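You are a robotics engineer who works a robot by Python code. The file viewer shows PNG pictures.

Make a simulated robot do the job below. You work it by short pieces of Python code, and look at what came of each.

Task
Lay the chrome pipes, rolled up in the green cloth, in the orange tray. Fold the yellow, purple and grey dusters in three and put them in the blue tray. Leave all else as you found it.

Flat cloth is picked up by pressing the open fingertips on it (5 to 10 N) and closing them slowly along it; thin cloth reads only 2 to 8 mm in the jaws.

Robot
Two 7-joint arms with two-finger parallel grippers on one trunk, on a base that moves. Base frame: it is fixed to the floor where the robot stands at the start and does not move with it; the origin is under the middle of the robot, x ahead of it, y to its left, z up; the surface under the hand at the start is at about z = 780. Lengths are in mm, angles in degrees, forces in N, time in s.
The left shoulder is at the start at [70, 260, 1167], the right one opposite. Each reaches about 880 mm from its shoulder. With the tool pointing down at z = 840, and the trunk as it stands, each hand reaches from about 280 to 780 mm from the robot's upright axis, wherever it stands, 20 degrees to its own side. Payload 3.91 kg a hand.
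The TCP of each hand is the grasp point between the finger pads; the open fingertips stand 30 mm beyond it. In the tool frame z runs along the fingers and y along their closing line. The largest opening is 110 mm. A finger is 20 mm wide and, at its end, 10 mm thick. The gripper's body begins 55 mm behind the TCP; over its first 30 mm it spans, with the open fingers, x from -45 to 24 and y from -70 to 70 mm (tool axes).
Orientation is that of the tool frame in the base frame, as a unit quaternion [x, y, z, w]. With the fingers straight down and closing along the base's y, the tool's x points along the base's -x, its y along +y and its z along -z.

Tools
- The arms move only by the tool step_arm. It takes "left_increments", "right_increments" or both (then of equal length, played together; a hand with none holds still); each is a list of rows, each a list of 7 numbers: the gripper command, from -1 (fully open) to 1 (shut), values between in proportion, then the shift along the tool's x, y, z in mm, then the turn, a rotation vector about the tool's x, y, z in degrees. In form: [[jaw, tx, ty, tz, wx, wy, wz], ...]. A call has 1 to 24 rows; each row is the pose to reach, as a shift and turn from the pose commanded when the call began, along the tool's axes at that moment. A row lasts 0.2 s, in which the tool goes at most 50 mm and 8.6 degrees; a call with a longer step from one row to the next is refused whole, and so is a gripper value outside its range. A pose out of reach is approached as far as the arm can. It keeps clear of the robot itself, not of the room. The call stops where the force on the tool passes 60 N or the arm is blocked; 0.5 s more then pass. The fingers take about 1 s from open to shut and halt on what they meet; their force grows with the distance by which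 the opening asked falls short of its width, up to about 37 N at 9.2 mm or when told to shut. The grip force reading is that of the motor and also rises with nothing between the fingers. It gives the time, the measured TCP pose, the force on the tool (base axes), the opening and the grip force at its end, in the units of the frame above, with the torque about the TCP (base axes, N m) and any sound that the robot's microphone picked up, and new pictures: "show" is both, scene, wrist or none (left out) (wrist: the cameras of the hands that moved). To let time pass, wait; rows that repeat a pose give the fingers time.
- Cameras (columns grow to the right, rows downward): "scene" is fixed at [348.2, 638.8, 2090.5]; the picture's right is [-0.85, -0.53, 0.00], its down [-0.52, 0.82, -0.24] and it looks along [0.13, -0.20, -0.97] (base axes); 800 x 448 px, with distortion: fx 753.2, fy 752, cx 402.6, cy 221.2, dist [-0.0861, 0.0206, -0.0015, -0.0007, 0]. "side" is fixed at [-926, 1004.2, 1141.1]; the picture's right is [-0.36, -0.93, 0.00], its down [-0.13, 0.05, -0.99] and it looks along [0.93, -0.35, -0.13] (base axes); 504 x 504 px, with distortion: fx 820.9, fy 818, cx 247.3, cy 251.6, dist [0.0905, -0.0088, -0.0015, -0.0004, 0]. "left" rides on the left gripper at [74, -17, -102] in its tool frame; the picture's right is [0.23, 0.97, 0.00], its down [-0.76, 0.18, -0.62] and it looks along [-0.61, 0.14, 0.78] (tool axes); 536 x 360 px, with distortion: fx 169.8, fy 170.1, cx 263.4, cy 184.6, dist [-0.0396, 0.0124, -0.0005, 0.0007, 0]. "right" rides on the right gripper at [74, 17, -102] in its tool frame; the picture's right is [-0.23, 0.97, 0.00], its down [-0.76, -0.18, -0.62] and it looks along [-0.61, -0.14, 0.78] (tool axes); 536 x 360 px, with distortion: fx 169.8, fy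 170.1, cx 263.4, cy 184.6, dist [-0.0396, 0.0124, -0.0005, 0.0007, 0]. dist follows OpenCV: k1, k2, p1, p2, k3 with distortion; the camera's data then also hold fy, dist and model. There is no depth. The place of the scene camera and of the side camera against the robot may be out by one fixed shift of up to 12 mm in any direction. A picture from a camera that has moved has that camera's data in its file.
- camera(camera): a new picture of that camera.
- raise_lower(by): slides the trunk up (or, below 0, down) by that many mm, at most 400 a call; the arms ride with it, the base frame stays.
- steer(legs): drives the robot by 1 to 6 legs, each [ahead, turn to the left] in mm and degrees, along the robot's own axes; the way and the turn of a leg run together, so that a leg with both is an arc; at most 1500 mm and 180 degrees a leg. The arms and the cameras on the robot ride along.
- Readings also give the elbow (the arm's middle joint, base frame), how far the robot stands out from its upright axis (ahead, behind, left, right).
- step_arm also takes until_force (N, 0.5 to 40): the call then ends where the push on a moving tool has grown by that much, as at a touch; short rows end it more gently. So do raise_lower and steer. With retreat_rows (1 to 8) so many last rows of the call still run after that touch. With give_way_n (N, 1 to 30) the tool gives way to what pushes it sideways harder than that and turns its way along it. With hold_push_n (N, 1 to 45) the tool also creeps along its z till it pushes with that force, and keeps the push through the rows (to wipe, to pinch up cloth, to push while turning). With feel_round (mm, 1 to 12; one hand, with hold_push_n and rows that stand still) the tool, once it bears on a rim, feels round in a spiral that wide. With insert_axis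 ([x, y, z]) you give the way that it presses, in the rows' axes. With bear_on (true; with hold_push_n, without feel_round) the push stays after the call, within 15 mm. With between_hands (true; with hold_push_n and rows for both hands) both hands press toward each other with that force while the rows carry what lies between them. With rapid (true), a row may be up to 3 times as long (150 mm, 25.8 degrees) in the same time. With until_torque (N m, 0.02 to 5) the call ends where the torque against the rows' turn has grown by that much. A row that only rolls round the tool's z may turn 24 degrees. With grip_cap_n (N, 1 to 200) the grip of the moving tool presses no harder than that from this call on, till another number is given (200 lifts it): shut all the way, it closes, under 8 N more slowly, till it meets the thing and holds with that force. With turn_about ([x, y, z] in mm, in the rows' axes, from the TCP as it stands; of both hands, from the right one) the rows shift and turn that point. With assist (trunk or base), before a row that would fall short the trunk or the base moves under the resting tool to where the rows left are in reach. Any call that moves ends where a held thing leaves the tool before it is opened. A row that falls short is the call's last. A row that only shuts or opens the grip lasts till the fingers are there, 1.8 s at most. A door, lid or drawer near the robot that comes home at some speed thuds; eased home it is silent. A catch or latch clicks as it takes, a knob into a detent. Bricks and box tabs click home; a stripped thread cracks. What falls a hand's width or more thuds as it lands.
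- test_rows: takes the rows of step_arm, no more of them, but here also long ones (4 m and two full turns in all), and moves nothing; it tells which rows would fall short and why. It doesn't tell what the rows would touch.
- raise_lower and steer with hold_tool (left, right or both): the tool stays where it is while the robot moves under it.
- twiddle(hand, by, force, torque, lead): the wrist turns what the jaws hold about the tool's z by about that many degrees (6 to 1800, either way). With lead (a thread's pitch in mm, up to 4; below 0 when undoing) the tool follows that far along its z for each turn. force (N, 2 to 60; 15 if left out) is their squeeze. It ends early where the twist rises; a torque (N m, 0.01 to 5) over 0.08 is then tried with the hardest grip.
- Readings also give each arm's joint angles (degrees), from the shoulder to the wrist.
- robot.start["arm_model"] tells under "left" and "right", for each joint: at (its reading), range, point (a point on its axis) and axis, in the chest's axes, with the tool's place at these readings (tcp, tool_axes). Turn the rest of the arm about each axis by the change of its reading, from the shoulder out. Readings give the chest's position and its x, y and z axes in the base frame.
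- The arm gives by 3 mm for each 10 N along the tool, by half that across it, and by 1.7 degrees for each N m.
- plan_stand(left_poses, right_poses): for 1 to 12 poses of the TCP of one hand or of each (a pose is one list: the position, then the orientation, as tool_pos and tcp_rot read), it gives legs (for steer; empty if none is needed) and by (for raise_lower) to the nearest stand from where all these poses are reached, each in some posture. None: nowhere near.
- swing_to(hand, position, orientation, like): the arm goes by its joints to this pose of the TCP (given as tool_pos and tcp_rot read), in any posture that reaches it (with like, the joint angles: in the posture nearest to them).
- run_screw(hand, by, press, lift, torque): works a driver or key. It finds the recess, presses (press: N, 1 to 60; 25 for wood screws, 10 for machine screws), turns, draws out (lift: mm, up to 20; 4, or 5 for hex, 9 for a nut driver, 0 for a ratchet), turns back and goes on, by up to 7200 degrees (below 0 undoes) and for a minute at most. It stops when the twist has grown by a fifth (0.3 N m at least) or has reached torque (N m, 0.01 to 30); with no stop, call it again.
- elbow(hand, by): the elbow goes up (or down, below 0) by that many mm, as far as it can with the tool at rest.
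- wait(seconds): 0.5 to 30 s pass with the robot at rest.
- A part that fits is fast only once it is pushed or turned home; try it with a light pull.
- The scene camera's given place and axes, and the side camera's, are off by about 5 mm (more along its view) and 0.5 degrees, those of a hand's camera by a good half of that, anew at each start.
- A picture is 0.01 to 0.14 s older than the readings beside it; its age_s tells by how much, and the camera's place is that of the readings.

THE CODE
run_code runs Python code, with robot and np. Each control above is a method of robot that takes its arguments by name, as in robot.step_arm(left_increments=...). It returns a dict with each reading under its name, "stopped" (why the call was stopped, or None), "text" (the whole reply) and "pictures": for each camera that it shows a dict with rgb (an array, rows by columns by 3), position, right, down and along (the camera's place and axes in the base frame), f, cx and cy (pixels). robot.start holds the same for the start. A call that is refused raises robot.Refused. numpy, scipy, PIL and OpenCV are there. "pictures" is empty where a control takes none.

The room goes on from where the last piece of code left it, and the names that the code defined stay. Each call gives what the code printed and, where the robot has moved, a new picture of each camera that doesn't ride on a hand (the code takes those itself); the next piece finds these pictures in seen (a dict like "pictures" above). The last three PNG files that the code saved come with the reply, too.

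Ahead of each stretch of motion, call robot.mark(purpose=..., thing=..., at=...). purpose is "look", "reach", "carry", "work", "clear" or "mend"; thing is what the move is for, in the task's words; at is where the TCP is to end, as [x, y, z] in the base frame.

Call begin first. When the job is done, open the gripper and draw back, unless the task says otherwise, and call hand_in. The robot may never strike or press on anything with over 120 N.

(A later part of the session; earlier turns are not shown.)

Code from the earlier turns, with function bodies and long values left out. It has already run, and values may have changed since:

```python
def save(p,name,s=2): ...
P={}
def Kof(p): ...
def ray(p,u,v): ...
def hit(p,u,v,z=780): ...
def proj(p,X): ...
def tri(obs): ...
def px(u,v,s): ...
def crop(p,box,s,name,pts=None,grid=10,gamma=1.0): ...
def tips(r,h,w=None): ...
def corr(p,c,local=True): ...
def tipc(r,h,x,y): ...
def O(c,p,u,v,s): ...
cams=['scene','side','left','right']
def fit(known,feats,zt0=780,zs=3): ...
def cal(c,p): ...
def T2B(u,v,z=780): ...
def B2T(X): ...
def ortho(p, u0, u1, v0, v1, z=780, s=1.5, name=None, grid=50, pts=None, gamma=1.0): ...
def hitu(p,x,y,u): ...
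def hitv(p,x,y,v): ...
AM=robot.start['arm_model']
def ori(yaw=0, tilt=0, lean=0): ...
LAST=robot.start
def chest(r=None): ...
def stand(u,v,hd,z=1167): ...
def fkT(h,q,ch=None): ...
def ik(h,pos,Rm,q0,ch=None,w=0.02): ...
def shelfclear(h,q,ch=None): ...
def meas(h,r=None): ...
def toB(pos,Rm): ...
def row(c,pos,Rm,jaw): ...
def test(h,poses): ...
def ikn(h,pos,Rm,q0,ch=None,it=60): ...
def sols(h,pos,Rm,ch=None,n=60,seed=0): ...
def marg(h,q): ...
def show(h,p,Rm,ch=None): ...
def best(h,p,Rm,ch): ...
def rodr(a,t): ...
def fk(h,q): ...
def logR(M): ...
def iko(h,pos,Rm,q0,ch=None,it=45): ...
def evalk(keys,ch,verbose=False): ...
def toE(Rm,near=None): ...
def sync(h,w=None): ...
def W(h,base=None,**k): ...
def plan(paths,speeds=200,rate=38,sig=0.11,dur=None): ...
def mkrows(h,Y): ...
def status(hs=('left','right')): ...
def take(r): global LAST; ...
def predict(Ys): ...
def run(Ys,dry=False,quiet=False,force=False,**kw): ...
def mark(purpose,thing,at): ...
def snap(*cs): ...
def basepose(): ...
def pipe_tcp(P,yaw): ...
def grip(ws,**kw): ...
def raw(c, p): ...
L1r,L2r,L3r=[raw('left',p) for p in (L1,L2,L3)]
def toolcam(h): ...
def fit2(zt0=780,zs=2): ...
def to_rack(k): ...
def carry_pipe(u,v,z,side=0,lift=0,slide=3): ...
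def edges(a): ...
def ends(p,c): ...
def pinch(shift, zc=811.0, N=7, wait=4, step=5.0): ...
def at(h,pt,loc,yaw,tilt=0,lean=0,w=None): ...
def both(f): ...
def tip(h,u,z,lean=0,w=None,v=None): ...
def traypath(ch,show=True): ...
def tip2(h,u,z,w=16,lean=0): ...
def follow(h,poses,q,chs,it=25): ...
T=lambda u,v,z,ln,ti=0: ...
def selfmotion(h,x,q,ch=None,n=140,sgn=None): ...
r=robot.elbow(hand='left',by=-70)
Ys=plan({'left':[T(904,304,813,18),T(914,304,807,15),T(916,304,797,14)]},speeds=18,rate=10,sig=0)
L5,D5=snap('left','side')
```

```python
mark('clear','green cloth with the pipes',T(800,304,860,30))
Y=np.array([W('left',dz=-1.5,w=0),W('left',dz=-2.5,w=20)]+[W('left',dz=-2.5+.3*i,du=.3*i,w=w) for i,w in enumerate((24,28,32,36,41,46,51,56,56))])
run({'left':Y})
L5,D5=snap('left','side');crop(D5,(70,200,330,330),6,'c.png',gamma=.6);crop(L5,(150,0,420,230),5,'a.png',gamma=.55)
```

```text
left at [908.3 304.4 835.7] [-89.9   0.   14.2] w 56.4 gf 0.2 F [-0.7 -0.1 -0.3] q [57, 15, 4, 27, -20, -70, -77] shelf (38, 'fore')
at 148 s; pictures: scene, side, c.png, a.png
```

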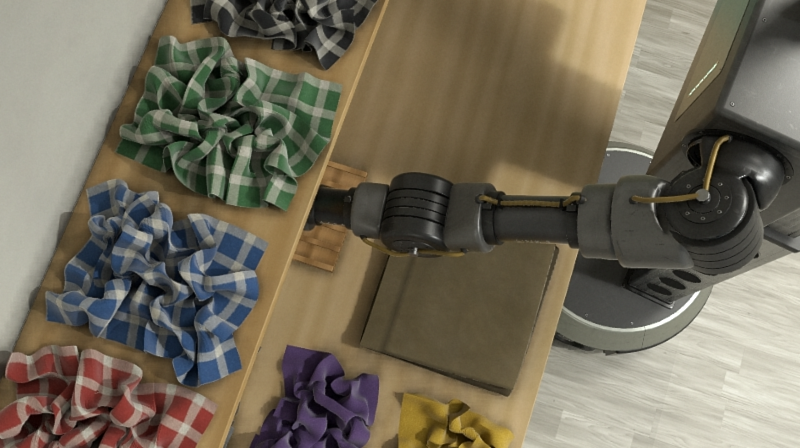

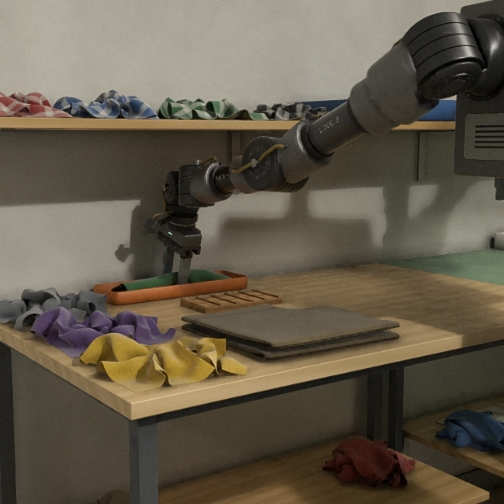

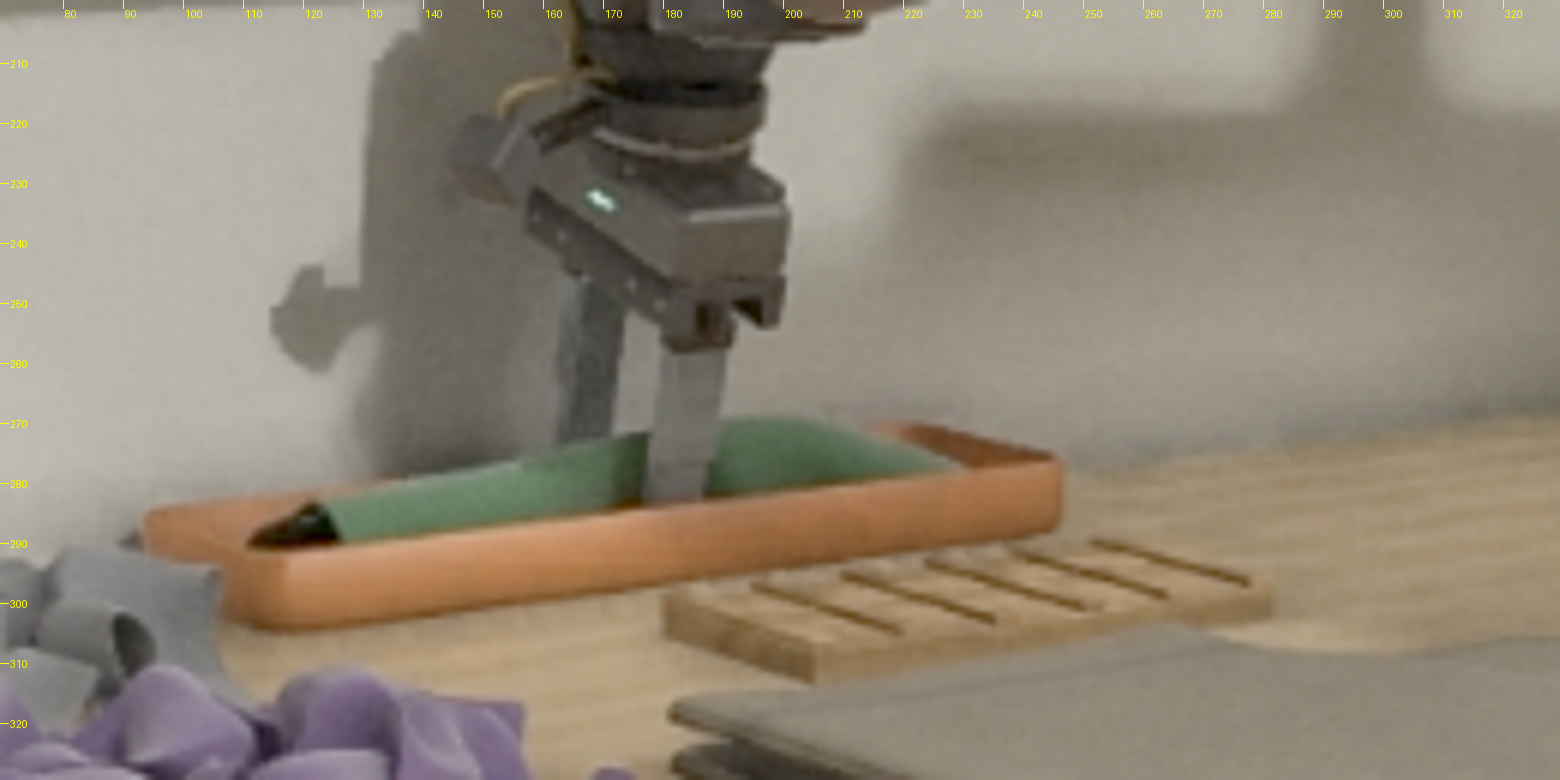

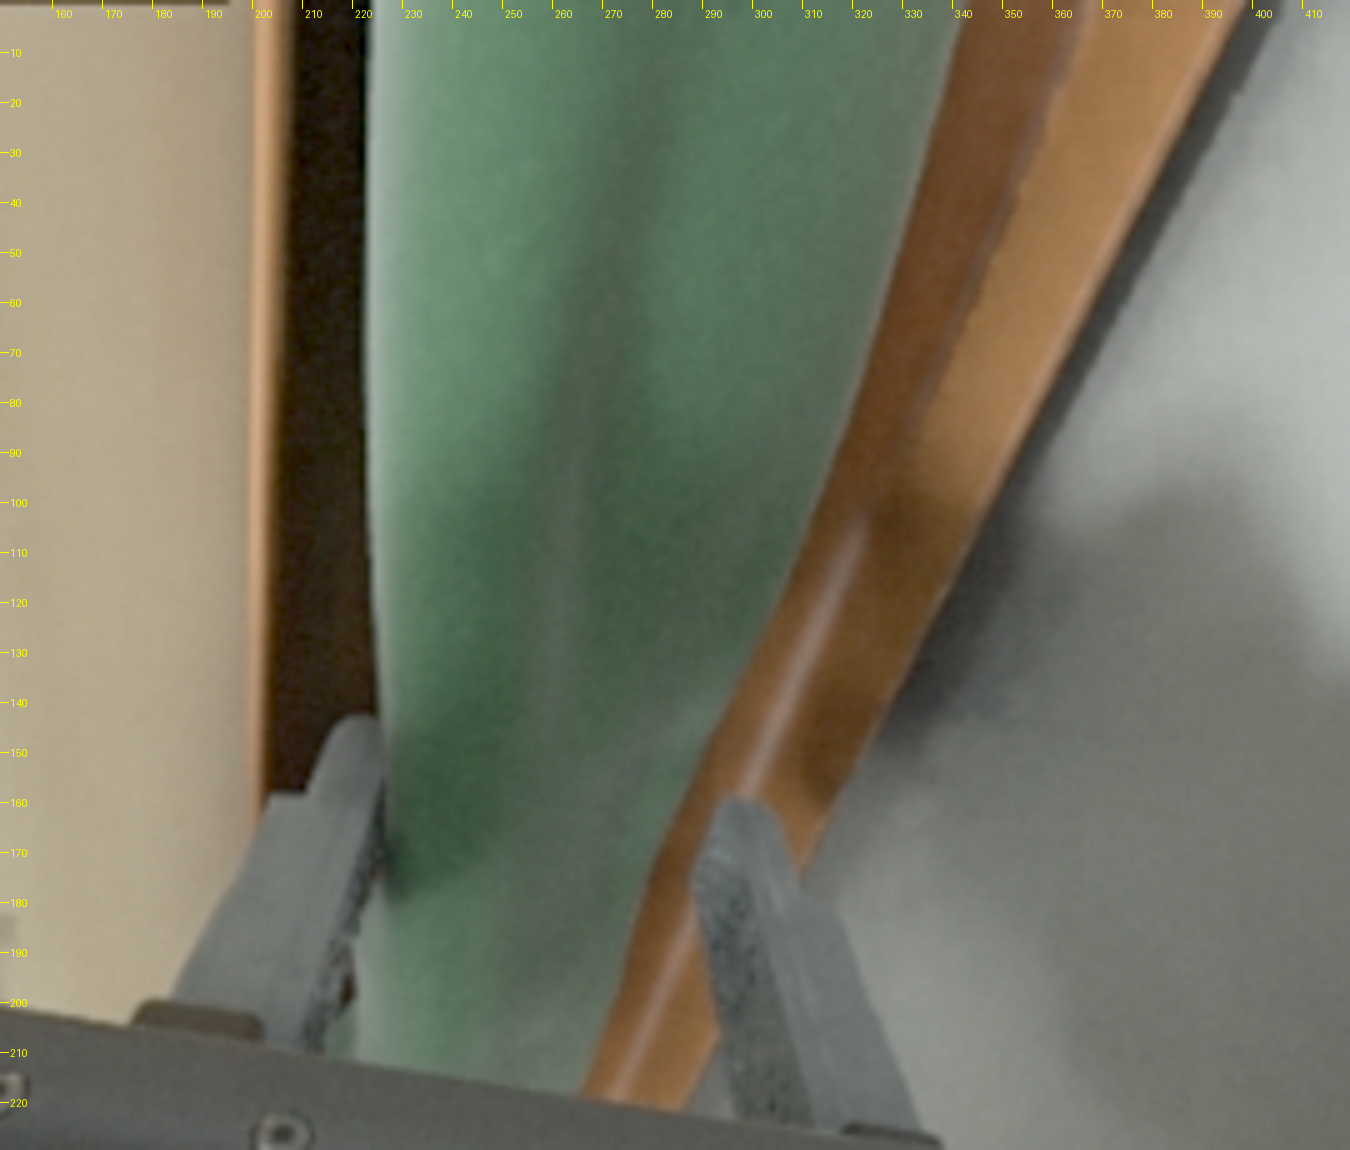

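```python
T2=lambda u,v,z,ln,w:at('left',(u,v,z),(0,0,30),-90,0,ln,w)
Ys=plan({'left':[T2(908,304,823,21,61),T2(890,304,840,30,61),T2(835,304,850,34,50)]},speeds=[40,60,100],rate=25)
run(Ys,dry=True);run(Ys)
L5,D5=snap('left','side');crop(D5,(70,230,290,320),7,'c.png',gamma=.6);save(L5,'a.png',2);ortho(L5,820,1000,100,520,z=800,s=3.5,name='b.png',grid=10,gamma=.55)
```

```text
predict left 10 rows; shelf (45, 'fore') (48, 'fore') margin 31 end q [ 29.  10.  22.  86. -44. -80. -60.]
  every row is in reach
left at [818.3 304.5 875.1] [-90.   -0.1  33.4] w 50.4 gf 0.0 F [-0.1 -0.1  0. ] q [28, 8, 22, 86, -39, -82, -67] shelf (53, 'j5')
at 151 s; pictures: scene, side, c.png, a.png, b.png
```

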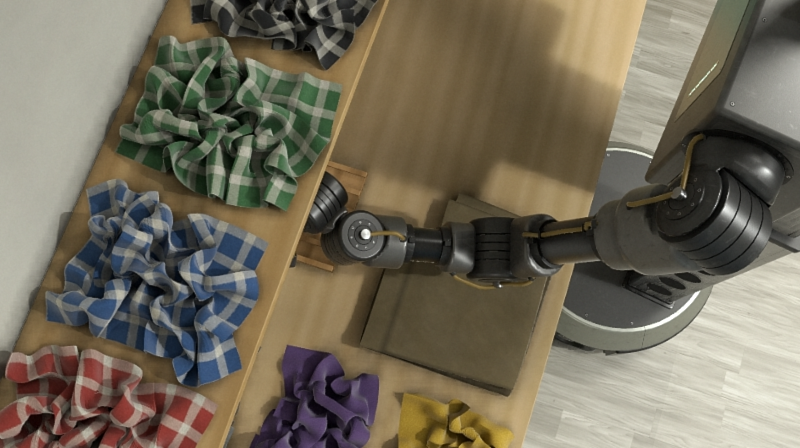

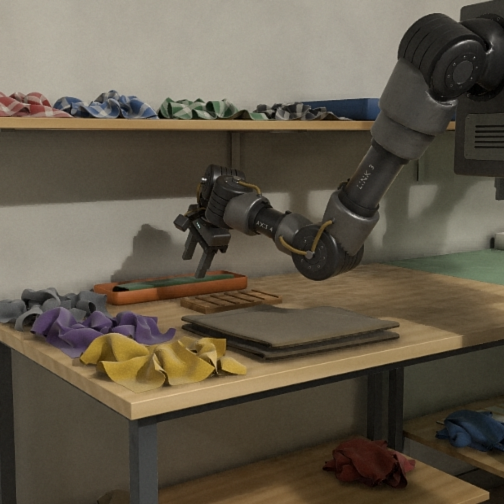

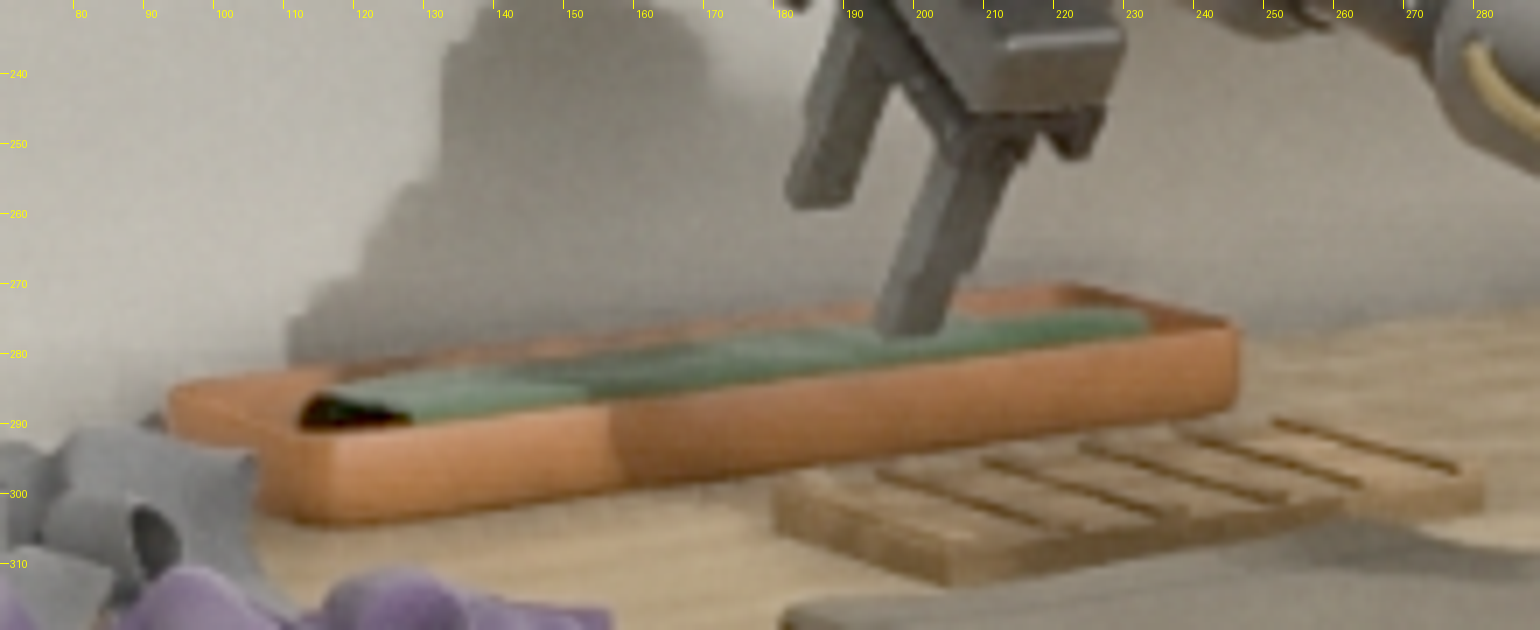

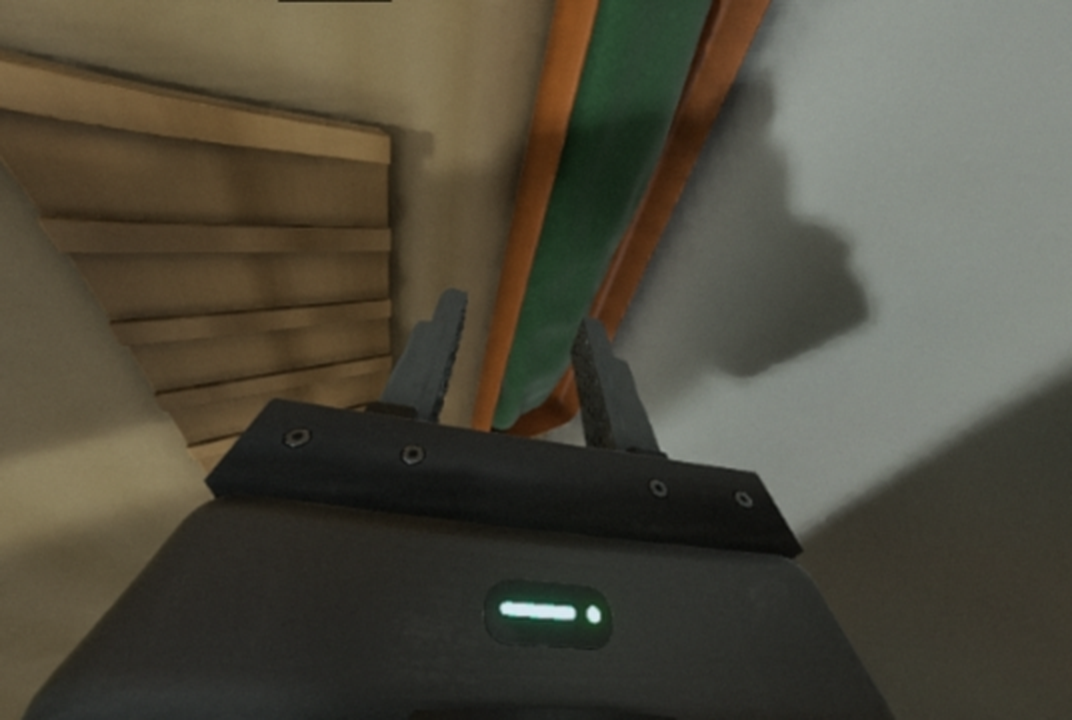

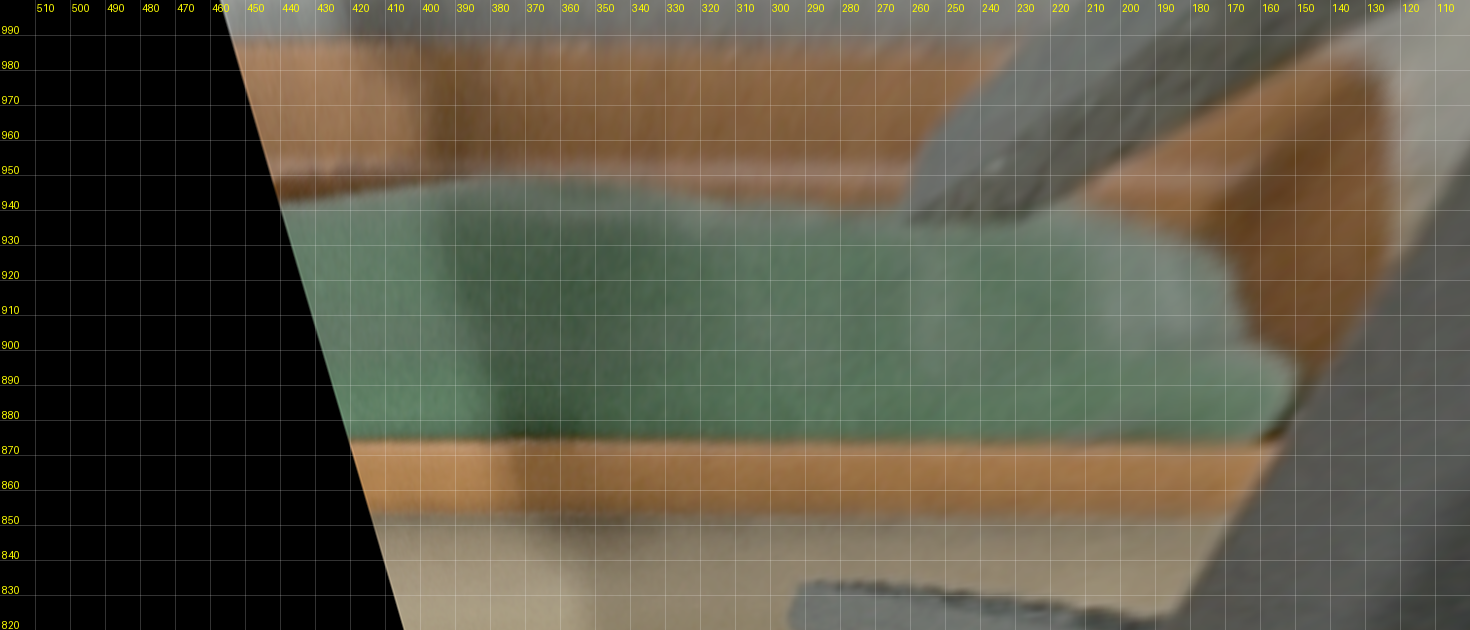

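```python
S,D,L,R=[cal(c,P[c]) for c in cams];L1=cal('left',L1r)
def tr(o):
    X,e=tri(o);return B2T(X).round(),e
print('Y near-left',tr([(L,508.5,20.5),(D,137.5,392.5)]))
print('Y near-right',tr([(L,369.5,10),(D,245.5,366)]),tr([(L,369.5,10),(D,245,374)]))
print('Y far-right',tr([(L,328,160),(D,225.5,338),(L1,502,63.5),(S,*px(807,786,2))]))
print('P near-left',tr([(L,409,171),(D,72,357.5)]))
print('P near-right',tr([(L1,449,101),(D,175,328.5),(S,*px(757,752,2))]))
print('P far-right',tr([(L1,378,176),(D,157,317),(S,*px(574,691,2))]))
print('G near-left',tr([(L1,450,202),(D,15,330)]),'near-right',B2T(hit(L1,374,189.5)))
def evalstand(ch,poses,seeds=None):
    out={};pts={}
    for h,x in poses.items():
        b=None
        for j7 in (0,110,-110):
            q,e=iko(h,x[:3],ori(*x[3:6]),[92,10,-115,85,-50,0,j7],ch,it=30);m=marg(h,q) if e<1 else -99
            if b is None or m>b[0]: b=(m,q)
            if m>=0: break
        out[h]=(b[0],shelfclear(h,b[1],ch)[0]);p=fkT(h,b[1],ch)[2]
        pts[h]=np.vstack([np.linspace(p[3],p[4],6),np.linspace(p[4],p[5],3),np.linspace(p[5],x[:3],4)])
    d=np.linalg.norm(pts['left'][:,None]-pts['right'][None],axis=2).min()
    return out['left'],out['right'],round(d)
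TP=lambda u,v,z,yaw,ti=0,ln=0,w=0:at('left',(u,v,z),(0,0,30),yaw,ti,ln,w)
F=(55,110,-17)
for zc in (1167,1247):
    ch=stand(*F,zc);print('F',zc)
    for nm,u,z,ti in [('hang',680,1060,-45),('near',375,785,0),('mid',550,790,0),('far',635,781,0),('fold2',460,795,-40)]:
        print('  ',nm,evalstand(ch,{'left':TP(u,100,z,-180,ti),'right':TP(u,-140,z,-180,ti)}))
    for nm,ps,sts in [('Yside',{'left':TP(325,535,781,-90),'right':TP(500,525,790,-90)},[(55,110,50),(55,110,60),(20,150,50)]),
                      ('Ynear',{'left':TP(335,685,781,-180),'right':TP(327,540,781,-180)},[(55,110,58),(40,250,45),(0,330,35)]),
                      ('P',{'left':TP(555,685,781,-180),'right':TP(570,525,781,-180)},[(150,260,35),(130,330,25),(100,380,20),(120,300,40)]),
                      ('G',{'left':TP(780,690,781,-180,-25),'right':TP(780,525,781,-180,-25)},[(236,312,25),(200,380,15),(160,430,15),(200,340,25)])]:
        for sd in sts: print('  ',nm,sd,evalstand(stand(*sd,zc),ps))
```

```text
Y near-left (array([325., 699., 781.]), [0.0, 0.0])
Y near-right (array([313., 527., 792.]), [1.5, 1.5]) (array([311., 530., 781.]), [0.3, 0.3])
Y far-right (array([496., 499., 805.]), [15.4, 48.8, 12.5, 25.8])
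P near-left (array([544., 701., 781.]), [0.1, 0.1])
P near-right (array([558., 505., 794.]), [5.0, 3.6, 2.3])
P far-right (array([711., 486., 791.]), [3.6, 26.0, 23.5])
G near-left (array([771., 714., 789.]), [6.7, 6.7]) near-right [768.5 519.8 780. ]
F 1167
   hang ((17, 63), (30, 63), 239)
   near ((11, 85), (18, 258), 224)
   mid ((24, 62), (24, 113), 235)
   far ((24, 38), (19, 52), 220)
   fold2 ((-9, 202), (12, 244), 182)
   Yside (55, 110, 50) ((24, 327), (22, 115), 159)
   Yside (55, 110, 60) ((15, 330), (23, 68), 170)
   Yside (20, 150, 50) ((21, 329), (23, 109), 165)
   Ynear (55, 110, 58) ((17, 316), (19, 172), 115)
   Ynear (40, 250, 45) ((24, 318), (18, 141), 139)
   Ynear (0, 330, 35) ((24, 315), (20, 151), 140)
   P (150, 260, 35) ((23, 110), (22, -10), 154)
   P (130, 330, 25) ((24, 107), (20, 11), 160)
   P (100, 380, 20) ((24, 107), (22, 38), 160)
   P (120, 300, 40) ((16, 114), (24, -27), 145)
   G (236, 312, 25) ((33, 39), (15, -60), 165)
   G (200, 380, 15) ((32, 33), (15, -36), 165)
   G (160, 430, 15) ((31, 35), (20, -18), 165)
   G (200, 340, 25) ((33, 39), (18, -60), 165)
F 1247
   hang ((16, 63), (31, 63), 234)
   near ((21, 84), (23, 250), 223)
   mid ((25, 63), (24, 105), 237)
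   far ((25, 32), (14, 48), 219)
   fold2 ((-6, 193), (23, 334), 201)
   Yside (55, 110, 50) ((24, 322), (20, 131), 159)
   Yside (55, 110, 60) ((15, 325), (24, 77), 171)
   Yside (20, 150, 50) ((20, 323), (23, 120), 165)
   Ynear (55, 110, 58) ((11, 313), (18, 179), 98)
   Ynear (40, 250, 45) ((24, 313), (18, 143), 138)
   Ynear (0, 330, 35) ((24, 308), (20, 151), 139)
   P (150, 260, 35) ((24, 105), (21, -5), 155)
   P (130, 330, 25) ((25, 100), (20, 16), 161)
   P (100, 380, 20) ((25, 100), (22, 43), 161)
   P (120, 300, 40) ((14, 108), (25, -24), 145)
   G (236, 312, 25) ((37, 42), (15, -60), 165)
   G (200, 380, 15) ((36, 36), (16, -27), 165)
   G (160, 430, 15) ((35, 37), (22, -13), 165)
   G (200, 340, 25) ((34, 42), (18, -56), 165)
at 151 s; pictures: none, as the robot has not moved
```

```python
status()
import inspect
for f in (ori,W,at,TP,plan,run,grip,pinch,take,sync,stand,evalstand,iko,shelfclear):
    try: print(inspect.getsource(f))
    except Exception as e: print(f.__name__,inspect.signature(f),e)
P_=snap('scene','side','left')
print(type(P_))
```

```text
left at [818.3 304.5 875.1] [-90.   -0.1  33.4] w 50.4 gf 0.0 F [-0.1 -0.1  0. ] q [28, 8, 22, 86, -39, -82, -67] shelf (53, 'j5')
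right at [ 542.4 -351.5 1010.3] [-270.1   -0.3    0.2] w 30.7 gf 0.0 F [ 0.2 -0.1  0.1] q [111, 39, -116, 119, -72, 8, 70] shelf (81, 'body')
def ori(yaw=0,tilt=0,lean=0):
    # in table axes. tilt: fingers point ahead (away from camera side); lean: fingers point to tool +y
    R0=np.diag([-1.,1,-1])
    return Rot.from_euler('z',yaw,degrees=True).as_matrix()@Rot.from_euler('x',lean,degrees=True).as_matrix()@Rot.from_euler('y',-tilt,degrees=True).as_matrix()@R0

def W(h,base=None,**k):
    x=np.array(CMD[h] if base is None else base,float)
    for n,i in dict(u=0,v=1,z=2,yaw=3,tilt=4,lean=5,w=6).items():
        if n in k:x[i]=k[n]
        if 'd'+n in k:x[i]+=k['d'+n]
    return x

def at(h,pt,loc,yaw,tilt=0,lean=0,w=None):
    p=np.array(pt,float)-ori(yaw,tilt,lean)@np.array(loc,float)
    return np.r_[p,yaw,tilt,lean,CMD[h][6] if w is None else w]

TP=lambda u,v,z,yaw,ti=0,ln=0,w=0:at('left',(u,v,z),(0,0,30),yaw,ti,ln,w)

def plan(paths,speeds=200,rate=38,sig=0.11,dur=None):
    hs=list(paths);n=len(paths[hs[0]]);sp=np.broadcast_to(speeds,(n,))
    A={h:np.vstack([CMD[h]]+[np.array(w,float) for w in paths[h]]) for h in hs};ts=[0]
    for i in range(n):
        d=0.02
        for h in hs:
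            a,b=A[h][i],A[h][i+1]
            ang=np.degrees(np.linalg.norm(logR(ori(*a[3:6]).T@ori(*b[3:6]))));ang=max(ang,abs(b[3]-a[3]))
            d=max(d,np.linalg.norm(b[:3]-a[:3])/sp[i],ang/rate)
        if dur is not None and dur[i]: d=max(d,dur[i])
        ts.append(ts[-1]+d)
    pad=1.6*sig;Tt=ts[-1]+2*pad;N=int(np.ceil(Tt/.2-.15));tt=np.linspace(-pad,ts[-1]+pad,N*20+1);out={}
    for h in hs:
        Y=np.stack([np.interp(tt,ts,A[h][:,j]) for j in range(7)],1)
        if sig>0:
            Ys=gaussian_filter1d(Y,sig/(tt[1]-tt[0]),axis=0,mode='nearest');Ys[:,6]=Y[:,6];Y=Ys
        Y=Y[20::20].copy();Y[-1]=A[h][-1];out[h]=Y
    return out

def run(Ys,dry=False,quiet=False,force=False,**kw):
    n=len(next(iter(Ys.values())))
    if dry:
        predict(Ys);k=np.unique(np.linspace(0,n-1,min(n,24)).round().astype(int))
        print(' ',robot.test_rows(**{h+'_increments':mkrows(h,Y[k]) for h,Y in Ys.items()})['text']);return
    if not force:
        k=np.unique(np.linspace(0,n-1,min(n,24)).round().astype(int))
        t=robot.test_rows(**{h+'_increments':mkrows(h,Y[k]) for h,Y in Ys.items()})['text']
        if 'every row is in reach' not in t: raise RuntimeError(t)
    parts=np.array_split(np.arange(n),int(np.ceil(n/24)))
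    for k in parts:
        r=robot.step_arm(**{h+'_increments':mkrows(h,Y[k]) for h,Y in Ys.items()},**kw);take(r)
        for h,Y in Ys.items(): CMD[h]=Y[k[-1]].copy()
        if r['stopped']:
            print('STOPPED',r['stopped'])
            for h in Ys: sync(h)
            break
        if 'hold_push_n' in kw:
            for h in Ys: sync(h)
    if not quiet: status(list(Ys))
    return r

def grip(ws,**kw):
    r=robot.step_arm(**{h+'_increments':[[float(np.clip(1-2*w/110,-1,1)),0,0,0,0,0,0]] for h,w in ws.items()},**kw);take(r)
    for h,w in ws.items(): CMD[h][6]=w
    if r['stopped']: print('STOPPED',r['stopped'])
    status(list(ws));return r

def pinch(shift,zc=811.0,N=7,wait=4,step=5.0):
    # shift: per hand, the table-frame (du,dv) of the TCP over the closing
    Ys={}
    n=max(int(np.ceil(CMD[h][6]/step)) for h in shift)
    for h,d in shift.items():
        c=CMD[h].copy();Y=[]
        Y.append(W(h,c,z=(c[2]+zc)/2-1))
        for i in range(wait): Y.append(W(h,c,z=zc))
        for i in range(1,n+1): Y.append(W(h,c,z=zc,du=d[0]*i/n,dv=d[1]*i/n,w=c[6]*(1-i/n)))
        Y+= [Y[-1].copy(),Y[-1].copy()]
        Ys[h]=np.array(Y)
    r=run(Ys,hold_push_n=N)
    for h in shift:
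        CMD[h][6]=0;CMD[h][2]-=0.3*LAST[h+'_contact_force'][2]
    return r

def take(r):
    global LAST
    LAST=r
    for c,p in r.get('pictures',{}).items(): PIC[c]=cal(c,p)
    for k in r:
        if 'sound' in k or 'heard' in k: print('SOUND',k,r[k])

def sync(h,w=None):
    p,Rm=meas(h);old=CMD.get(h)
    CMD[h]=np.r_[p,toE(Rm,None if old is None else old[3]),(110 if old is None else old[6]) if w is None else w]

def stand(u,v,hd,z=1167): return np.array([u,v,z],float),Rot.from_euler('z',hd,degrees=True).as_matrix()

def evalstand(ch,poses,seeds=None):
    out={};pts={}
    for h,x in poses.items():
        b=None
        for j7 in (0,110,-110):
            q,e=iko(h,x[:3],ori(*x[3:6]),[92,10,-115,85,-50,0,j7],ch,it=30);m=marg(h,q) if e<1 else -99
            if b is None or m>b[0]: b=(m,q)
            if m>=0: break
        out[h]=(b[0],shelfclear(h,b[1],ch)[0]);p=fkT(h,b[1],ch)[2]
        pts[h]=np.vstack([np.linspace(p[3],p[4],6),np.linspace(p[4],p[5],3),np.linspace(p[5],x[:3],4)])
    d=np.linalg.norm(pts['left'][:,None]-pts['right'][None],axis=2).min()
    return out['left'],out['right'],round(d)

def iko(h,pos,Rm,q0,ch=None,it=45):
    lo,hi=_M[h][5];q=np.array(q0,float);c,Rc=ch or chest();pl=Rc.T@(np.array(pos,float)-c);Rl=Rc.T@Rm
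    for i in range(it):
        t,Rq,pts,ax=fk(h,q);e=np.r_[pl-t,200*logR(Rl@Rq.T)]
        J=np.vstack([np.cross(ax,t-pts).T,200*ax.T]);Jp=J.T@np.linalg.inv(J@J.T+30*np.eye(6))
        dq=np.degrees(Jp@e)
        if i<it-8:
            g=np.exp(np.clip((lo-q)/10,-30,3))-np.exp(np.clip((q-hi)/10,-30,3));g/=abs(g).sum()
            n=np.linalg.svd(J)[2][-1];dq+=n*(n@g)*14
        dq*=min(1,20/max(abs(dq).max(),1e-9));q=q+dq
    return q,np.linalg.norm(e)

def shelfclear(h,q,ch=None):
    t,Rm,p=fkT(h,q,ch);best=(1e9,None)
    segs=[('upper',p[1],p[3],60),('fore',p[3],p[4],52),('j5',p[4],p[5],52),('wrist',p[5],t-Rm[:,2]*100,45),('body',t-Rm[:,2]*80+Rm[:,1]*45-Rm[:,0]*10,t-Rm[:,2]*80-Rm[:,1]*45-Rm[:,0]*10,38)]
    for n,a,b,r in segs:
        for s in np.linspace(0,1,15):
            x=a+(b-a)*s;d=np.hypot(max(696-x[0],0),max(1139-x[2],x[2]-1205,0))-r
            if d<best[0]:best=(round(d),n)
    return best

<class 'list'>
at 151 s; pictures: none, as the robot has not moved
```

```python
from PIL import Image
Image.fromarray(P_[0]['rgb']).resize((1600,896),Image.LANCZOS).save('a.png')
Image.fromarray(P_[1]['rgb']).resize((1008,1008),Image.LANCZOS).save('b.png')
Image.fromarray(P_[2]['rgb']).resize((1072,720),Image.LANCZOS).save('c.png')
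```

```text
at 151 s; pictures: a.png, b.png, c.png
```

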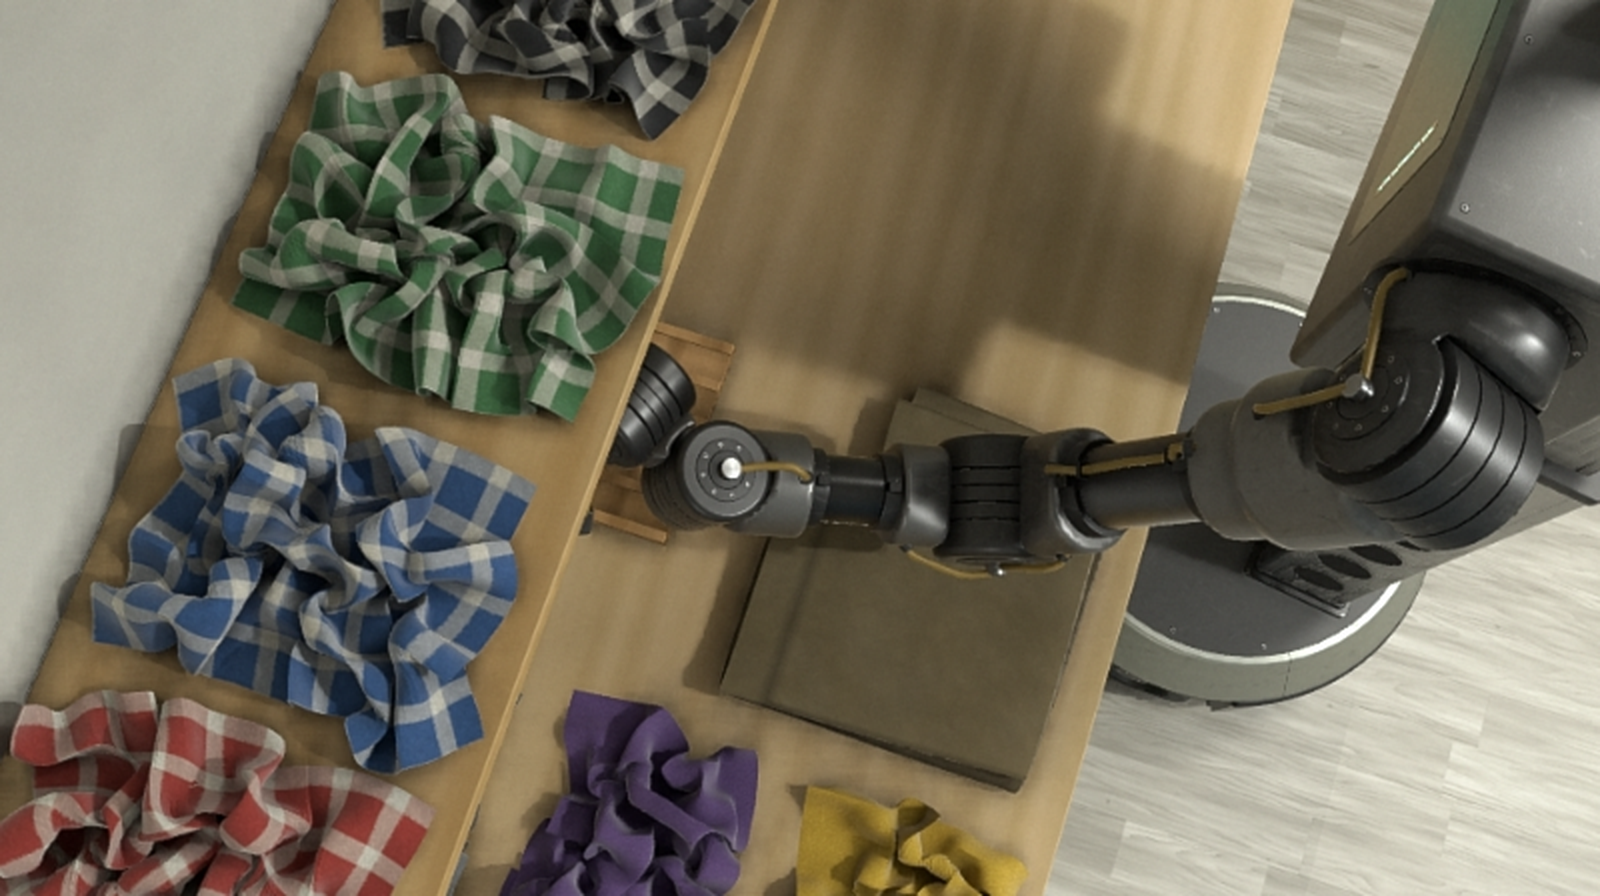

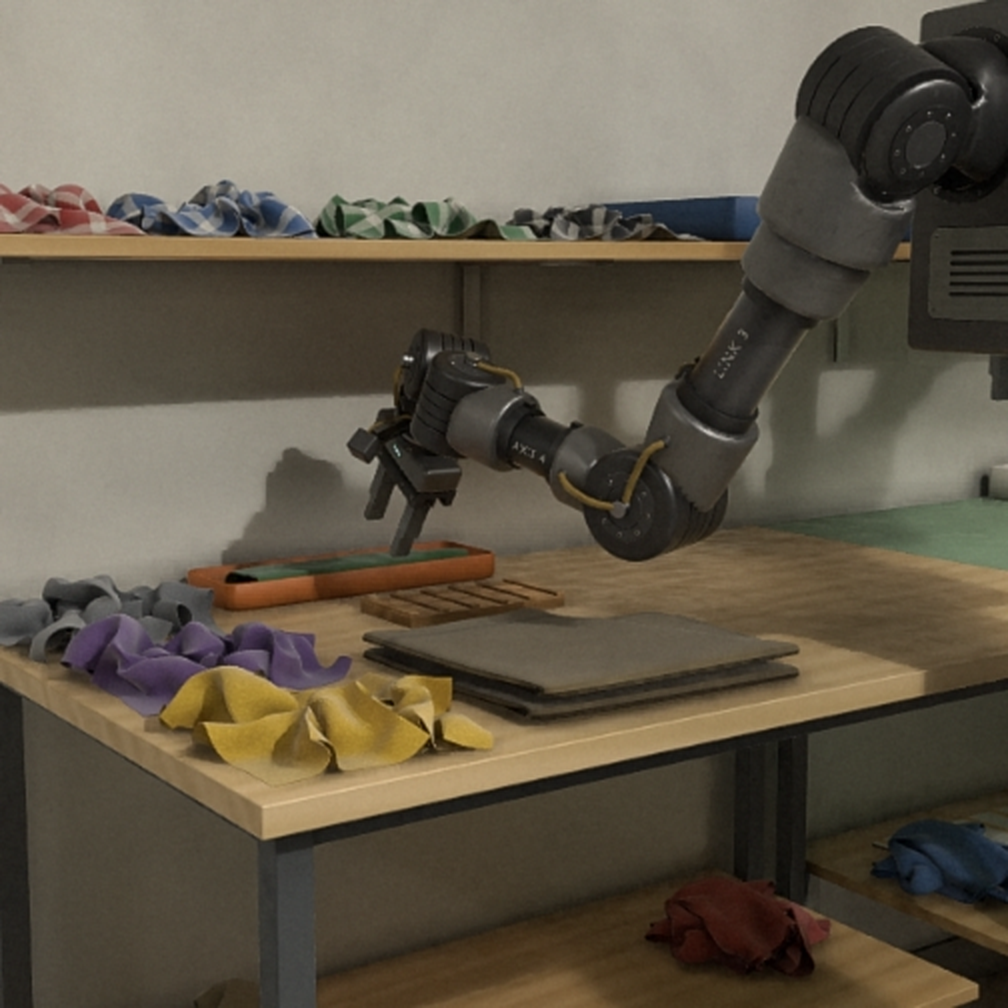

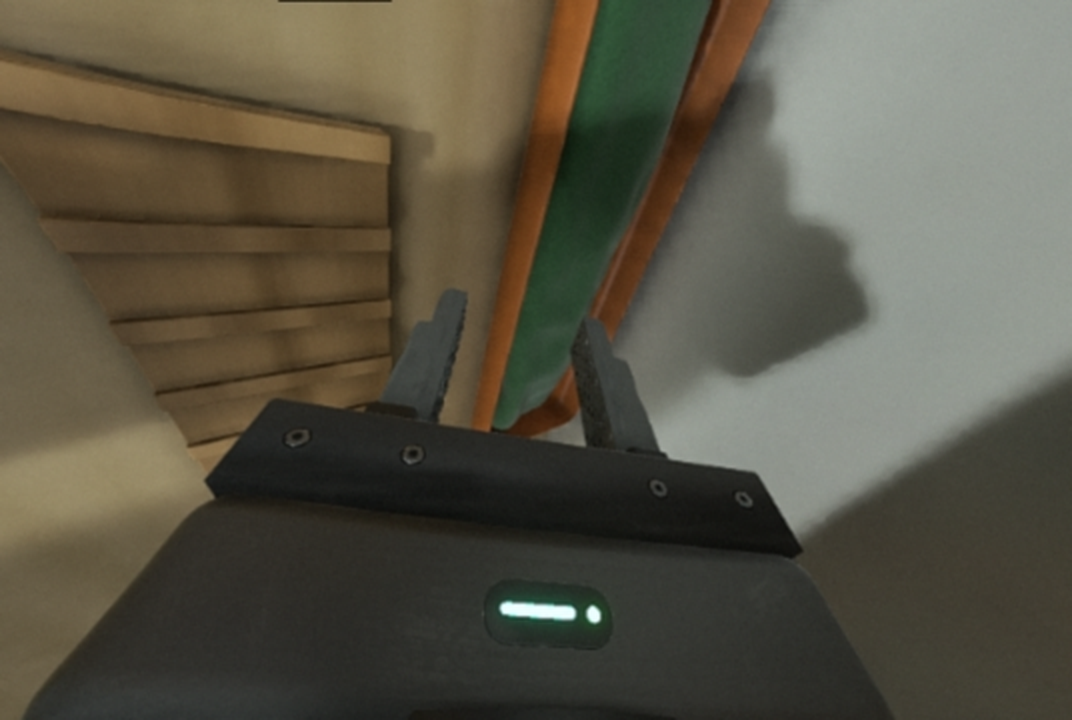

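```python
import time
t0=time.time()
print(AM['left']['range'],AM['right']['range'])
for name,(pl,pr) in dict(yellow=((338,685),(328,540)),purple=((557,688),(570,520))).items():
  for bu,bv in ((55,110),(20,120),(20,200),(60,200),(0,280)):
    for hd in (30,45,60):
      s=''
      for z in (1167,1300,1420):
        for ti in (0,-20):
          a,b,d=evalstand(stand(bu,bv,hd,z),{'left':TP(*pl,781,-180,ti),'right':TP(*pr,781,-180,ti)})
          s+=' | %d %d L%d/%d R%d/%d d%d'%(z,ti,a[0],min(a[1],99),b[0],min(b[1],99),d) if min(a[0],b[0])>=0 and b[1]>10 else ''
      print(name,bu,bv,hd,s)
      if time.time()-t0>100:break
print(time.time()-t0)
```

```text
[[-66.0, 170.0], [-23.0, 147.0], [-147.0, 147.0], [2.0, 144.0], [-84.0, 84.0], [-115.0, 115.0], [-172.0, 172.0]] [[-66.0, 170.0], [-23.0, 147.0], [-147.0, 147.0], [2.0, 144.0], [-84.0, 84.0], [-115.0, 115.0], [-172.0, 172.0]]
yellow 55 110 30 
yellow 55 110 45  | 1167 0 L23/99 R2/99 d140
yellow 55 110 60  | 1167 0 L12/99 R21/99 d104 | 1167 -20 L34/99 R6/99 d144 | 1300 0 L4/99 R20/99 d139 | 1300 -20 L28/99 R6/99 d124
yellow 20 120 30 
yellow 20 120 45  | 1167 0 L22/99 R6/99 d136 | 1300 0 L25/99 R1/99 d124
yellow 20 120 60  | 1167 0 L2/99 R24/99 d86 | 1167 -20 L28/99 R11/99 d138 | 1300 -20 L20/99 R11/99 d114
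yellow 20 200 30 
yellow 20 200 45  | 1167 0 L23/99 R16/99 d139 | 1167 -20 L33/99 R2/99 d145 | 1300 0 L25/99 R15/99 d137 | 1300 -20 L39/99 R3/99 d141 | 1420 0 L14/99 R11/99 d119 | 1420 -20 L39/99 R4/99 d145
yellow 20 200 60  | 1167 0 L8/99 R25/99 d116 | 1167 -20 L28/99 R15/99 d145 | 1300 -20 L25/99 R13/99 d136 | 1420 -20 L9/99 R16/99 d103
yellow 60 200 30 
yellow 60 200 45  | 1167 0 L24/99 R12/99 d143 | 1300 0 L26/99 R12/99 d141 | 1300 -20 L39/99 R0/99 d139 | 1420 0 L27/99 R8/99 d145 | 1420 -20 L46/99 R0/99 d145
yellow 60 200 60  | 1167 0 L16/99 R24/99 d124 | 1167 -20 L33/99 R9/99 d145 | 1300 0 L11/99 R24/99 d120 | 1300 -20 L32/99 R11/99 d141 | 1420 -20 L22/99 R14/99 d124
yellow 0 280 30  | 1167 0 L24/99 R10/99 d145 | 1300 0 L26/99 R10/99 d145 | 1300 -20 L38/99 R0/99 d138 | 1420 0 L31/99 R8/99 d145 | 1420 -20 L51/99 R5/99 d145
yellow 0 280 45  | 1167 0 L24/99 R24/99 d133 | 1167 -20 L31/99 R8/99 d145 | 1300 0 L22/99 R23/99 d134 | 1300 -20 L36/99 R10/99 d137 | 1420 0 L12/99 R26/99 d135 | 1420 -20 L35/99 R15/99 d136
yellow 0 280 60  | 1167 0 L4/99 R19/99 d112 | 1167 -20 L21/99 R15/99 d143 | 1300 -20 L20/99 R12/99 d131 | 1420 -20 L11/99 R15/99 d115
purple 55 110 30 
purple 55 110 45 
purple 55 110 60 
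purple 20 120 30 
purple 20 120 45 
purple 20 120 60 
purple 20 200 30  | 1167 -20 L32/99 R7/99 d167 | 1300 -20 L30/99 R9/99 d169
purple 20 200 45  | 1167 -20 L5/99 R18/99 d130
purple 20 200 60 
purple 60 200 30  | 1167 0 L20/99 R7/99 d137 | 1167 -20 L33/99 R6/99 d168 | 1300 -20 L39/99 R1/99 d169
purple 60 200 45  | 1167 -20 L19/99 R17/86 d153
purple 60 200 60 
purple 0 280 30  | 1167 -20 L31/99 R18/99 d168 | 1300 -20 L25/99 R19/99 d168
purple 0 280 45  | 1167 -20 L0/99 R18/83 d135
purple 0 280 60 
3.7687649726867676
at 151 s; pictures: none, as the robot has not moved
```

```python
def FP(c,ph,a,b,z,yaw,ti=0,ln=0,w=0):
    cs,sn=np.cos(np.radians(ph)),np.sin(np.radians(ph))
    return TP(c[0]+a*cs-b*sn,c[1]+a*sn+b*cs,z,yaw+ph,ti,ln,w)
for bu,bv in ((55,200),(70,190)):
 for ph,c in ((0,(490,-15)),(-12,(490,-35)),(-22,(490,-50))):
  for hd in (-20,-30,-40):
    s=''
    for nm,(a,z,ti) in dict(hang=(150,1050,-45),low=(-50,870,-10),f1=(40,790,-35),far=(125,781,0),farT=(125,781,-15),f2=(-30,795,15),ends=(0,785,0)).items():
        A,B,d=evalstand(stand(bu,bv,hd,1247),{'left':FP(c,ph,a,120,z,-180,ti),'right':FP(c,ph,a,-120,z,-180,ti)})
        s+=' | %s L%d/%d R%d/%d'%(nm,A[0],min(A[1],99),B[0],min(B[1],99))
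    print(bu,bv,ph,hd,s)
```

```text
55 200 0 -20  | hang L14/99 R34/99 | low L17/99 R25/99 | f1 L7/99 R40/99 | far L24/49 R20/61 | farT L22/70 R30/99 | f2 L27/67 R20/99 | ends L24/72 R25/99
55 200 0 -30  | hang L12/99 R36/99 | low L17/99 R26/99 | f1 L6/99 R44/99 | far L25/24 R-22/99 | farT L22/28 R19/99 | f2 L28/26 R17/99 | ends L24/33 R24/99
55 200 0 -40  | hang L6/99 R25/99 | low L8/87 R26/99 | f1 L2/99 R33/99 | far L25/-12 R-99/99 | farT L21/-7 R-5/99 | f2 L28/-8 R-1/99 | ends L23/0 R11/99
55 200 -12 -20  | hang L18/72 R28/99 | low L20/99 R22/99 | f1 L13/99 R36/99 | far L20/43 R23/80 | farT L24/75 R30/99 | f2 L25/77 R22/99 | ends L24/77 R25/99
55 200 -12 -30  | hang L15/72 R32/99 | low L20/91 R25/99 | f1 L10/82 R39/99 | far L24/27 R1/99 | farT L24/35 R26/99 | f2 L26/33 R20/99 | ends L24/36 R24/99
55 200 -12 -40  | hang L10/72 R28/99 | low L11/70 R26/99 | f1 L6/71 R36/99 | far L25/-3 R-99/99 | farT L24/-2 R5/99 | f2 L26/-4 R8/99 | ends L24/0 R17/99
55 200 -22 -20  | hang L22/48 R23/99 | low L22/99 R19/99 | f1 L19/87 R29/99 | far L7/53 R24/99 | farT L21/69 R29/99 | f2 L20/91 R23/99 | ends L23/84 R25/99
55 200 -22 -30  | hang L19/48 R27/99 | low L22/80 R24/99 | f1 L16/57 R32/99 | far L23/29 R16/99 | farT L26/45 R28/99 | f2 L25/42 R22/99 | ends L25/40 R24/99
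55 200 -22 -40  | hang L15/48 R28/99 | low L15/57 R25/99 | f1 L12/38 R34/99 | far L25/7 R-30/99 | farT L26/4 R13/99 | f2 L25/2 R14/99 | ends L24/3 R20/99
70 190 0 -20  | hang L14/99 R33/99 | low L16/99 R24/99 | f1 L6/99 R37/99 | far L24/42 R23/58 | farT L22/53 R30/99 | f2 L27/50 R20/99 | ends L24/56 R25/99
70 190 0 -30  | hang L11/99 R36/99 | low L13/98 R26/99 | f1 L4/99 R43/99 | far L25/7 R-5/90 | farT L21/12 R21/99 | f2 L28/11 R18/99 | ends L24/18 R24/99
70 190 0 -40  | hang L5/99 R26/99 | low L5/84 R26/99 | f1 L0/99 R34/99 | far L25/-28 R-99/99 | farT L20/-22 R0/99 | f2 L27/-23 R3/99 | ends L23/-14 R13/99
70 190 -12 -20  | hang L17/72 R27/99 | low L19/99 R19/99 | f1 L11/93 R33/99 | far L22/38 R24/79 | farT L24/62 R29/99 | f2 L25/59 R22/99 | ends L24/60 R25/99
70 190 -12 -30  | hang L15/72 R31/99 | low L17/83 R25/99 | f1 L8/76 R38/99 | far L25/17 R11/87 | farT L24/18 R28/99 | f2 L26/16 R20/99 | ends L24/20 R24/99
70 190 -12 -40  | hang L9/72 R28/99 | low L8/65 R26/99 | f1 L4/71 R36/99 | far L25/-20 R-35/99 | farT L23/-18 R10/99 | f2 L26/-20 R10/99 | ends L24/-14 R18/99
70 190 -22 -20  | hang L21/48 R22/99 | low L22/94 R16/99 | f1 L18/74 R26/99 | far L13/39 R24/99 | farT L23/64 R28/99 | f2 L22/71 R23/99 | ends L23/66 R25/99
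70 190 -22 -30  | hang L19/48 R26/99 | low L21/71 R24/99 | f1 L14/48 R30/99 | far L24/21 R20/99 | farT L26/27 R28/99 | f2 L25/24 R22/99 | ends L24/23 R25/99
70 190 -22 -40  | hang L14/48 R28/99 | low L11/51 R25/99 | f1 L9/35 R32/99 | far L25/-8 R-12/99 | farT L25/-13 R17/99 | f2 L25/-14 R16/99 | ends L24/-13 R21/99
at 151 s; pictures: none, as the robot has not moved
```

```python
print(basepose(),chest()[0])
def rel(x,b0,b1):
    # pose x (table frame) with base at b0 -> the same arm pose with base at b1
    x=np.array(x,float);d=np.radians(b1[2]-b0[2]);R2=np.array([[np.cos(d),-np.sin(d)],[np.sin(d),np.cos(d)]])
    x[:2]=R2@(x[:2]-np.array(b0[:2]))+np.array(b1[:2]);x[3]+=b1[2]-b0[2];return x
b0=basepose();G=(55,200,48)
d=(b0[0]-55)*np.sin(np.radians(48))-(b0[1]-200)*np.cos(np.radians(48));back=d/np.sin(np.radians(48-b0[2]));print('back',back)
b1=np.array([b0[0]-back*np.cos(np.radians(b0[2])),b0[1]-back*np.sin(np.radians(b0[2])),b0[2]]);print(b1,np.hypot(55-b1[0],200-b1[1]))
PL=TP(338,690,900,-180,0,0,36);PR=TP(330,535,900,-180,0,0,36)
xl=rel(PL,G,b1);xr=rel(PR,G,b1);print(xl,xr)
ch=stand(*b1,chest()[0][2])
q0=np.array(LAST['left_joint angles'],float)
for j7 in (0,):
    q1,e=iko('left',xl[:3],ori(*xl[3:6]),[92,10,-115,85,-50,0,j7],ch);print(q1.round(),e)
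    for s in np.linspace(0,1,11):
        q=q0+(q1-q0)*s;t,Rm,p=fkT('left',q,ch);print(round(s,1),t.round(),'elbow',p[3].round(),'wrist',p[5].round(),shelfclear('left',q,ch))
```

```text
[120.4 -17.7  -8. ] [ 120.7  -18.4 1246.6]
back 234.25549252209635
[-111.6   15.    -8. ] 248.95578593204382
[ 452.9   54.3  930.  -236.     0.     0.    36. ] [ 319.9  -25.8  930.  -236.     0.     0.    36. ]
[ 101.   10. -122.   88.  -60.   12.  -60.] 6.317697633879893e-13
0.0 [587. 334. 875.] elbow [204. 300. 933.] wrist [ 483.  334. 1034.] (170, 'body')
0.1 [643. 223. 961.] elbow [243. 288. 962.] wrist [ 507.  248. 1091.] (86, 'body')
0.2 [ 658.  108. 1038.] elbow [276. 277. 994.] wrist [ 509.  167. 1139.] (55, 'body')
0.3 [ 637.   -1. 1092.] elbow [ 305.  266. 1029.] wrist [ 494.   95. 1173.] (85, 'body')
0.4 [ 592.  -90. 1115.] elbow [ 327.  258. 1066.] wrist [ 471.   36. 1190.] (118, 'body')
0.5 [ 537. -151. 1106.] elbow [ 345.  251. 1104.] wrist [ 446.   -7. 1190.] (148, 'body')
0.6 [ 487. -177. 1071.] elbow [ 358.  246. 1142.] wrist [ 426.  -32. 1178.] (180, 'body')
0.7 [ 453. -165. 1022.] elbow [ 367.  243. 1182.] wrist [ 416.  -38. 1158.] (206, 'body')
0.8 [ 438. -118.  973.] elbow [ 372.  243. 1221.] wrist [ 418.  -25. 1137.] (222, 'body')
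0.9 [440. -42. 939.] elbow [ 373.  245. 1262.] wrist [ 431.    7. 1123.] (213, 'j5')
1.0 [453.  54. 930.] elbow [ 369.  250. 1302.] wrist [ 453.   54. 1120.] (192, 'j5')
at 151 s; pictures: none, as the robot has not moved
```

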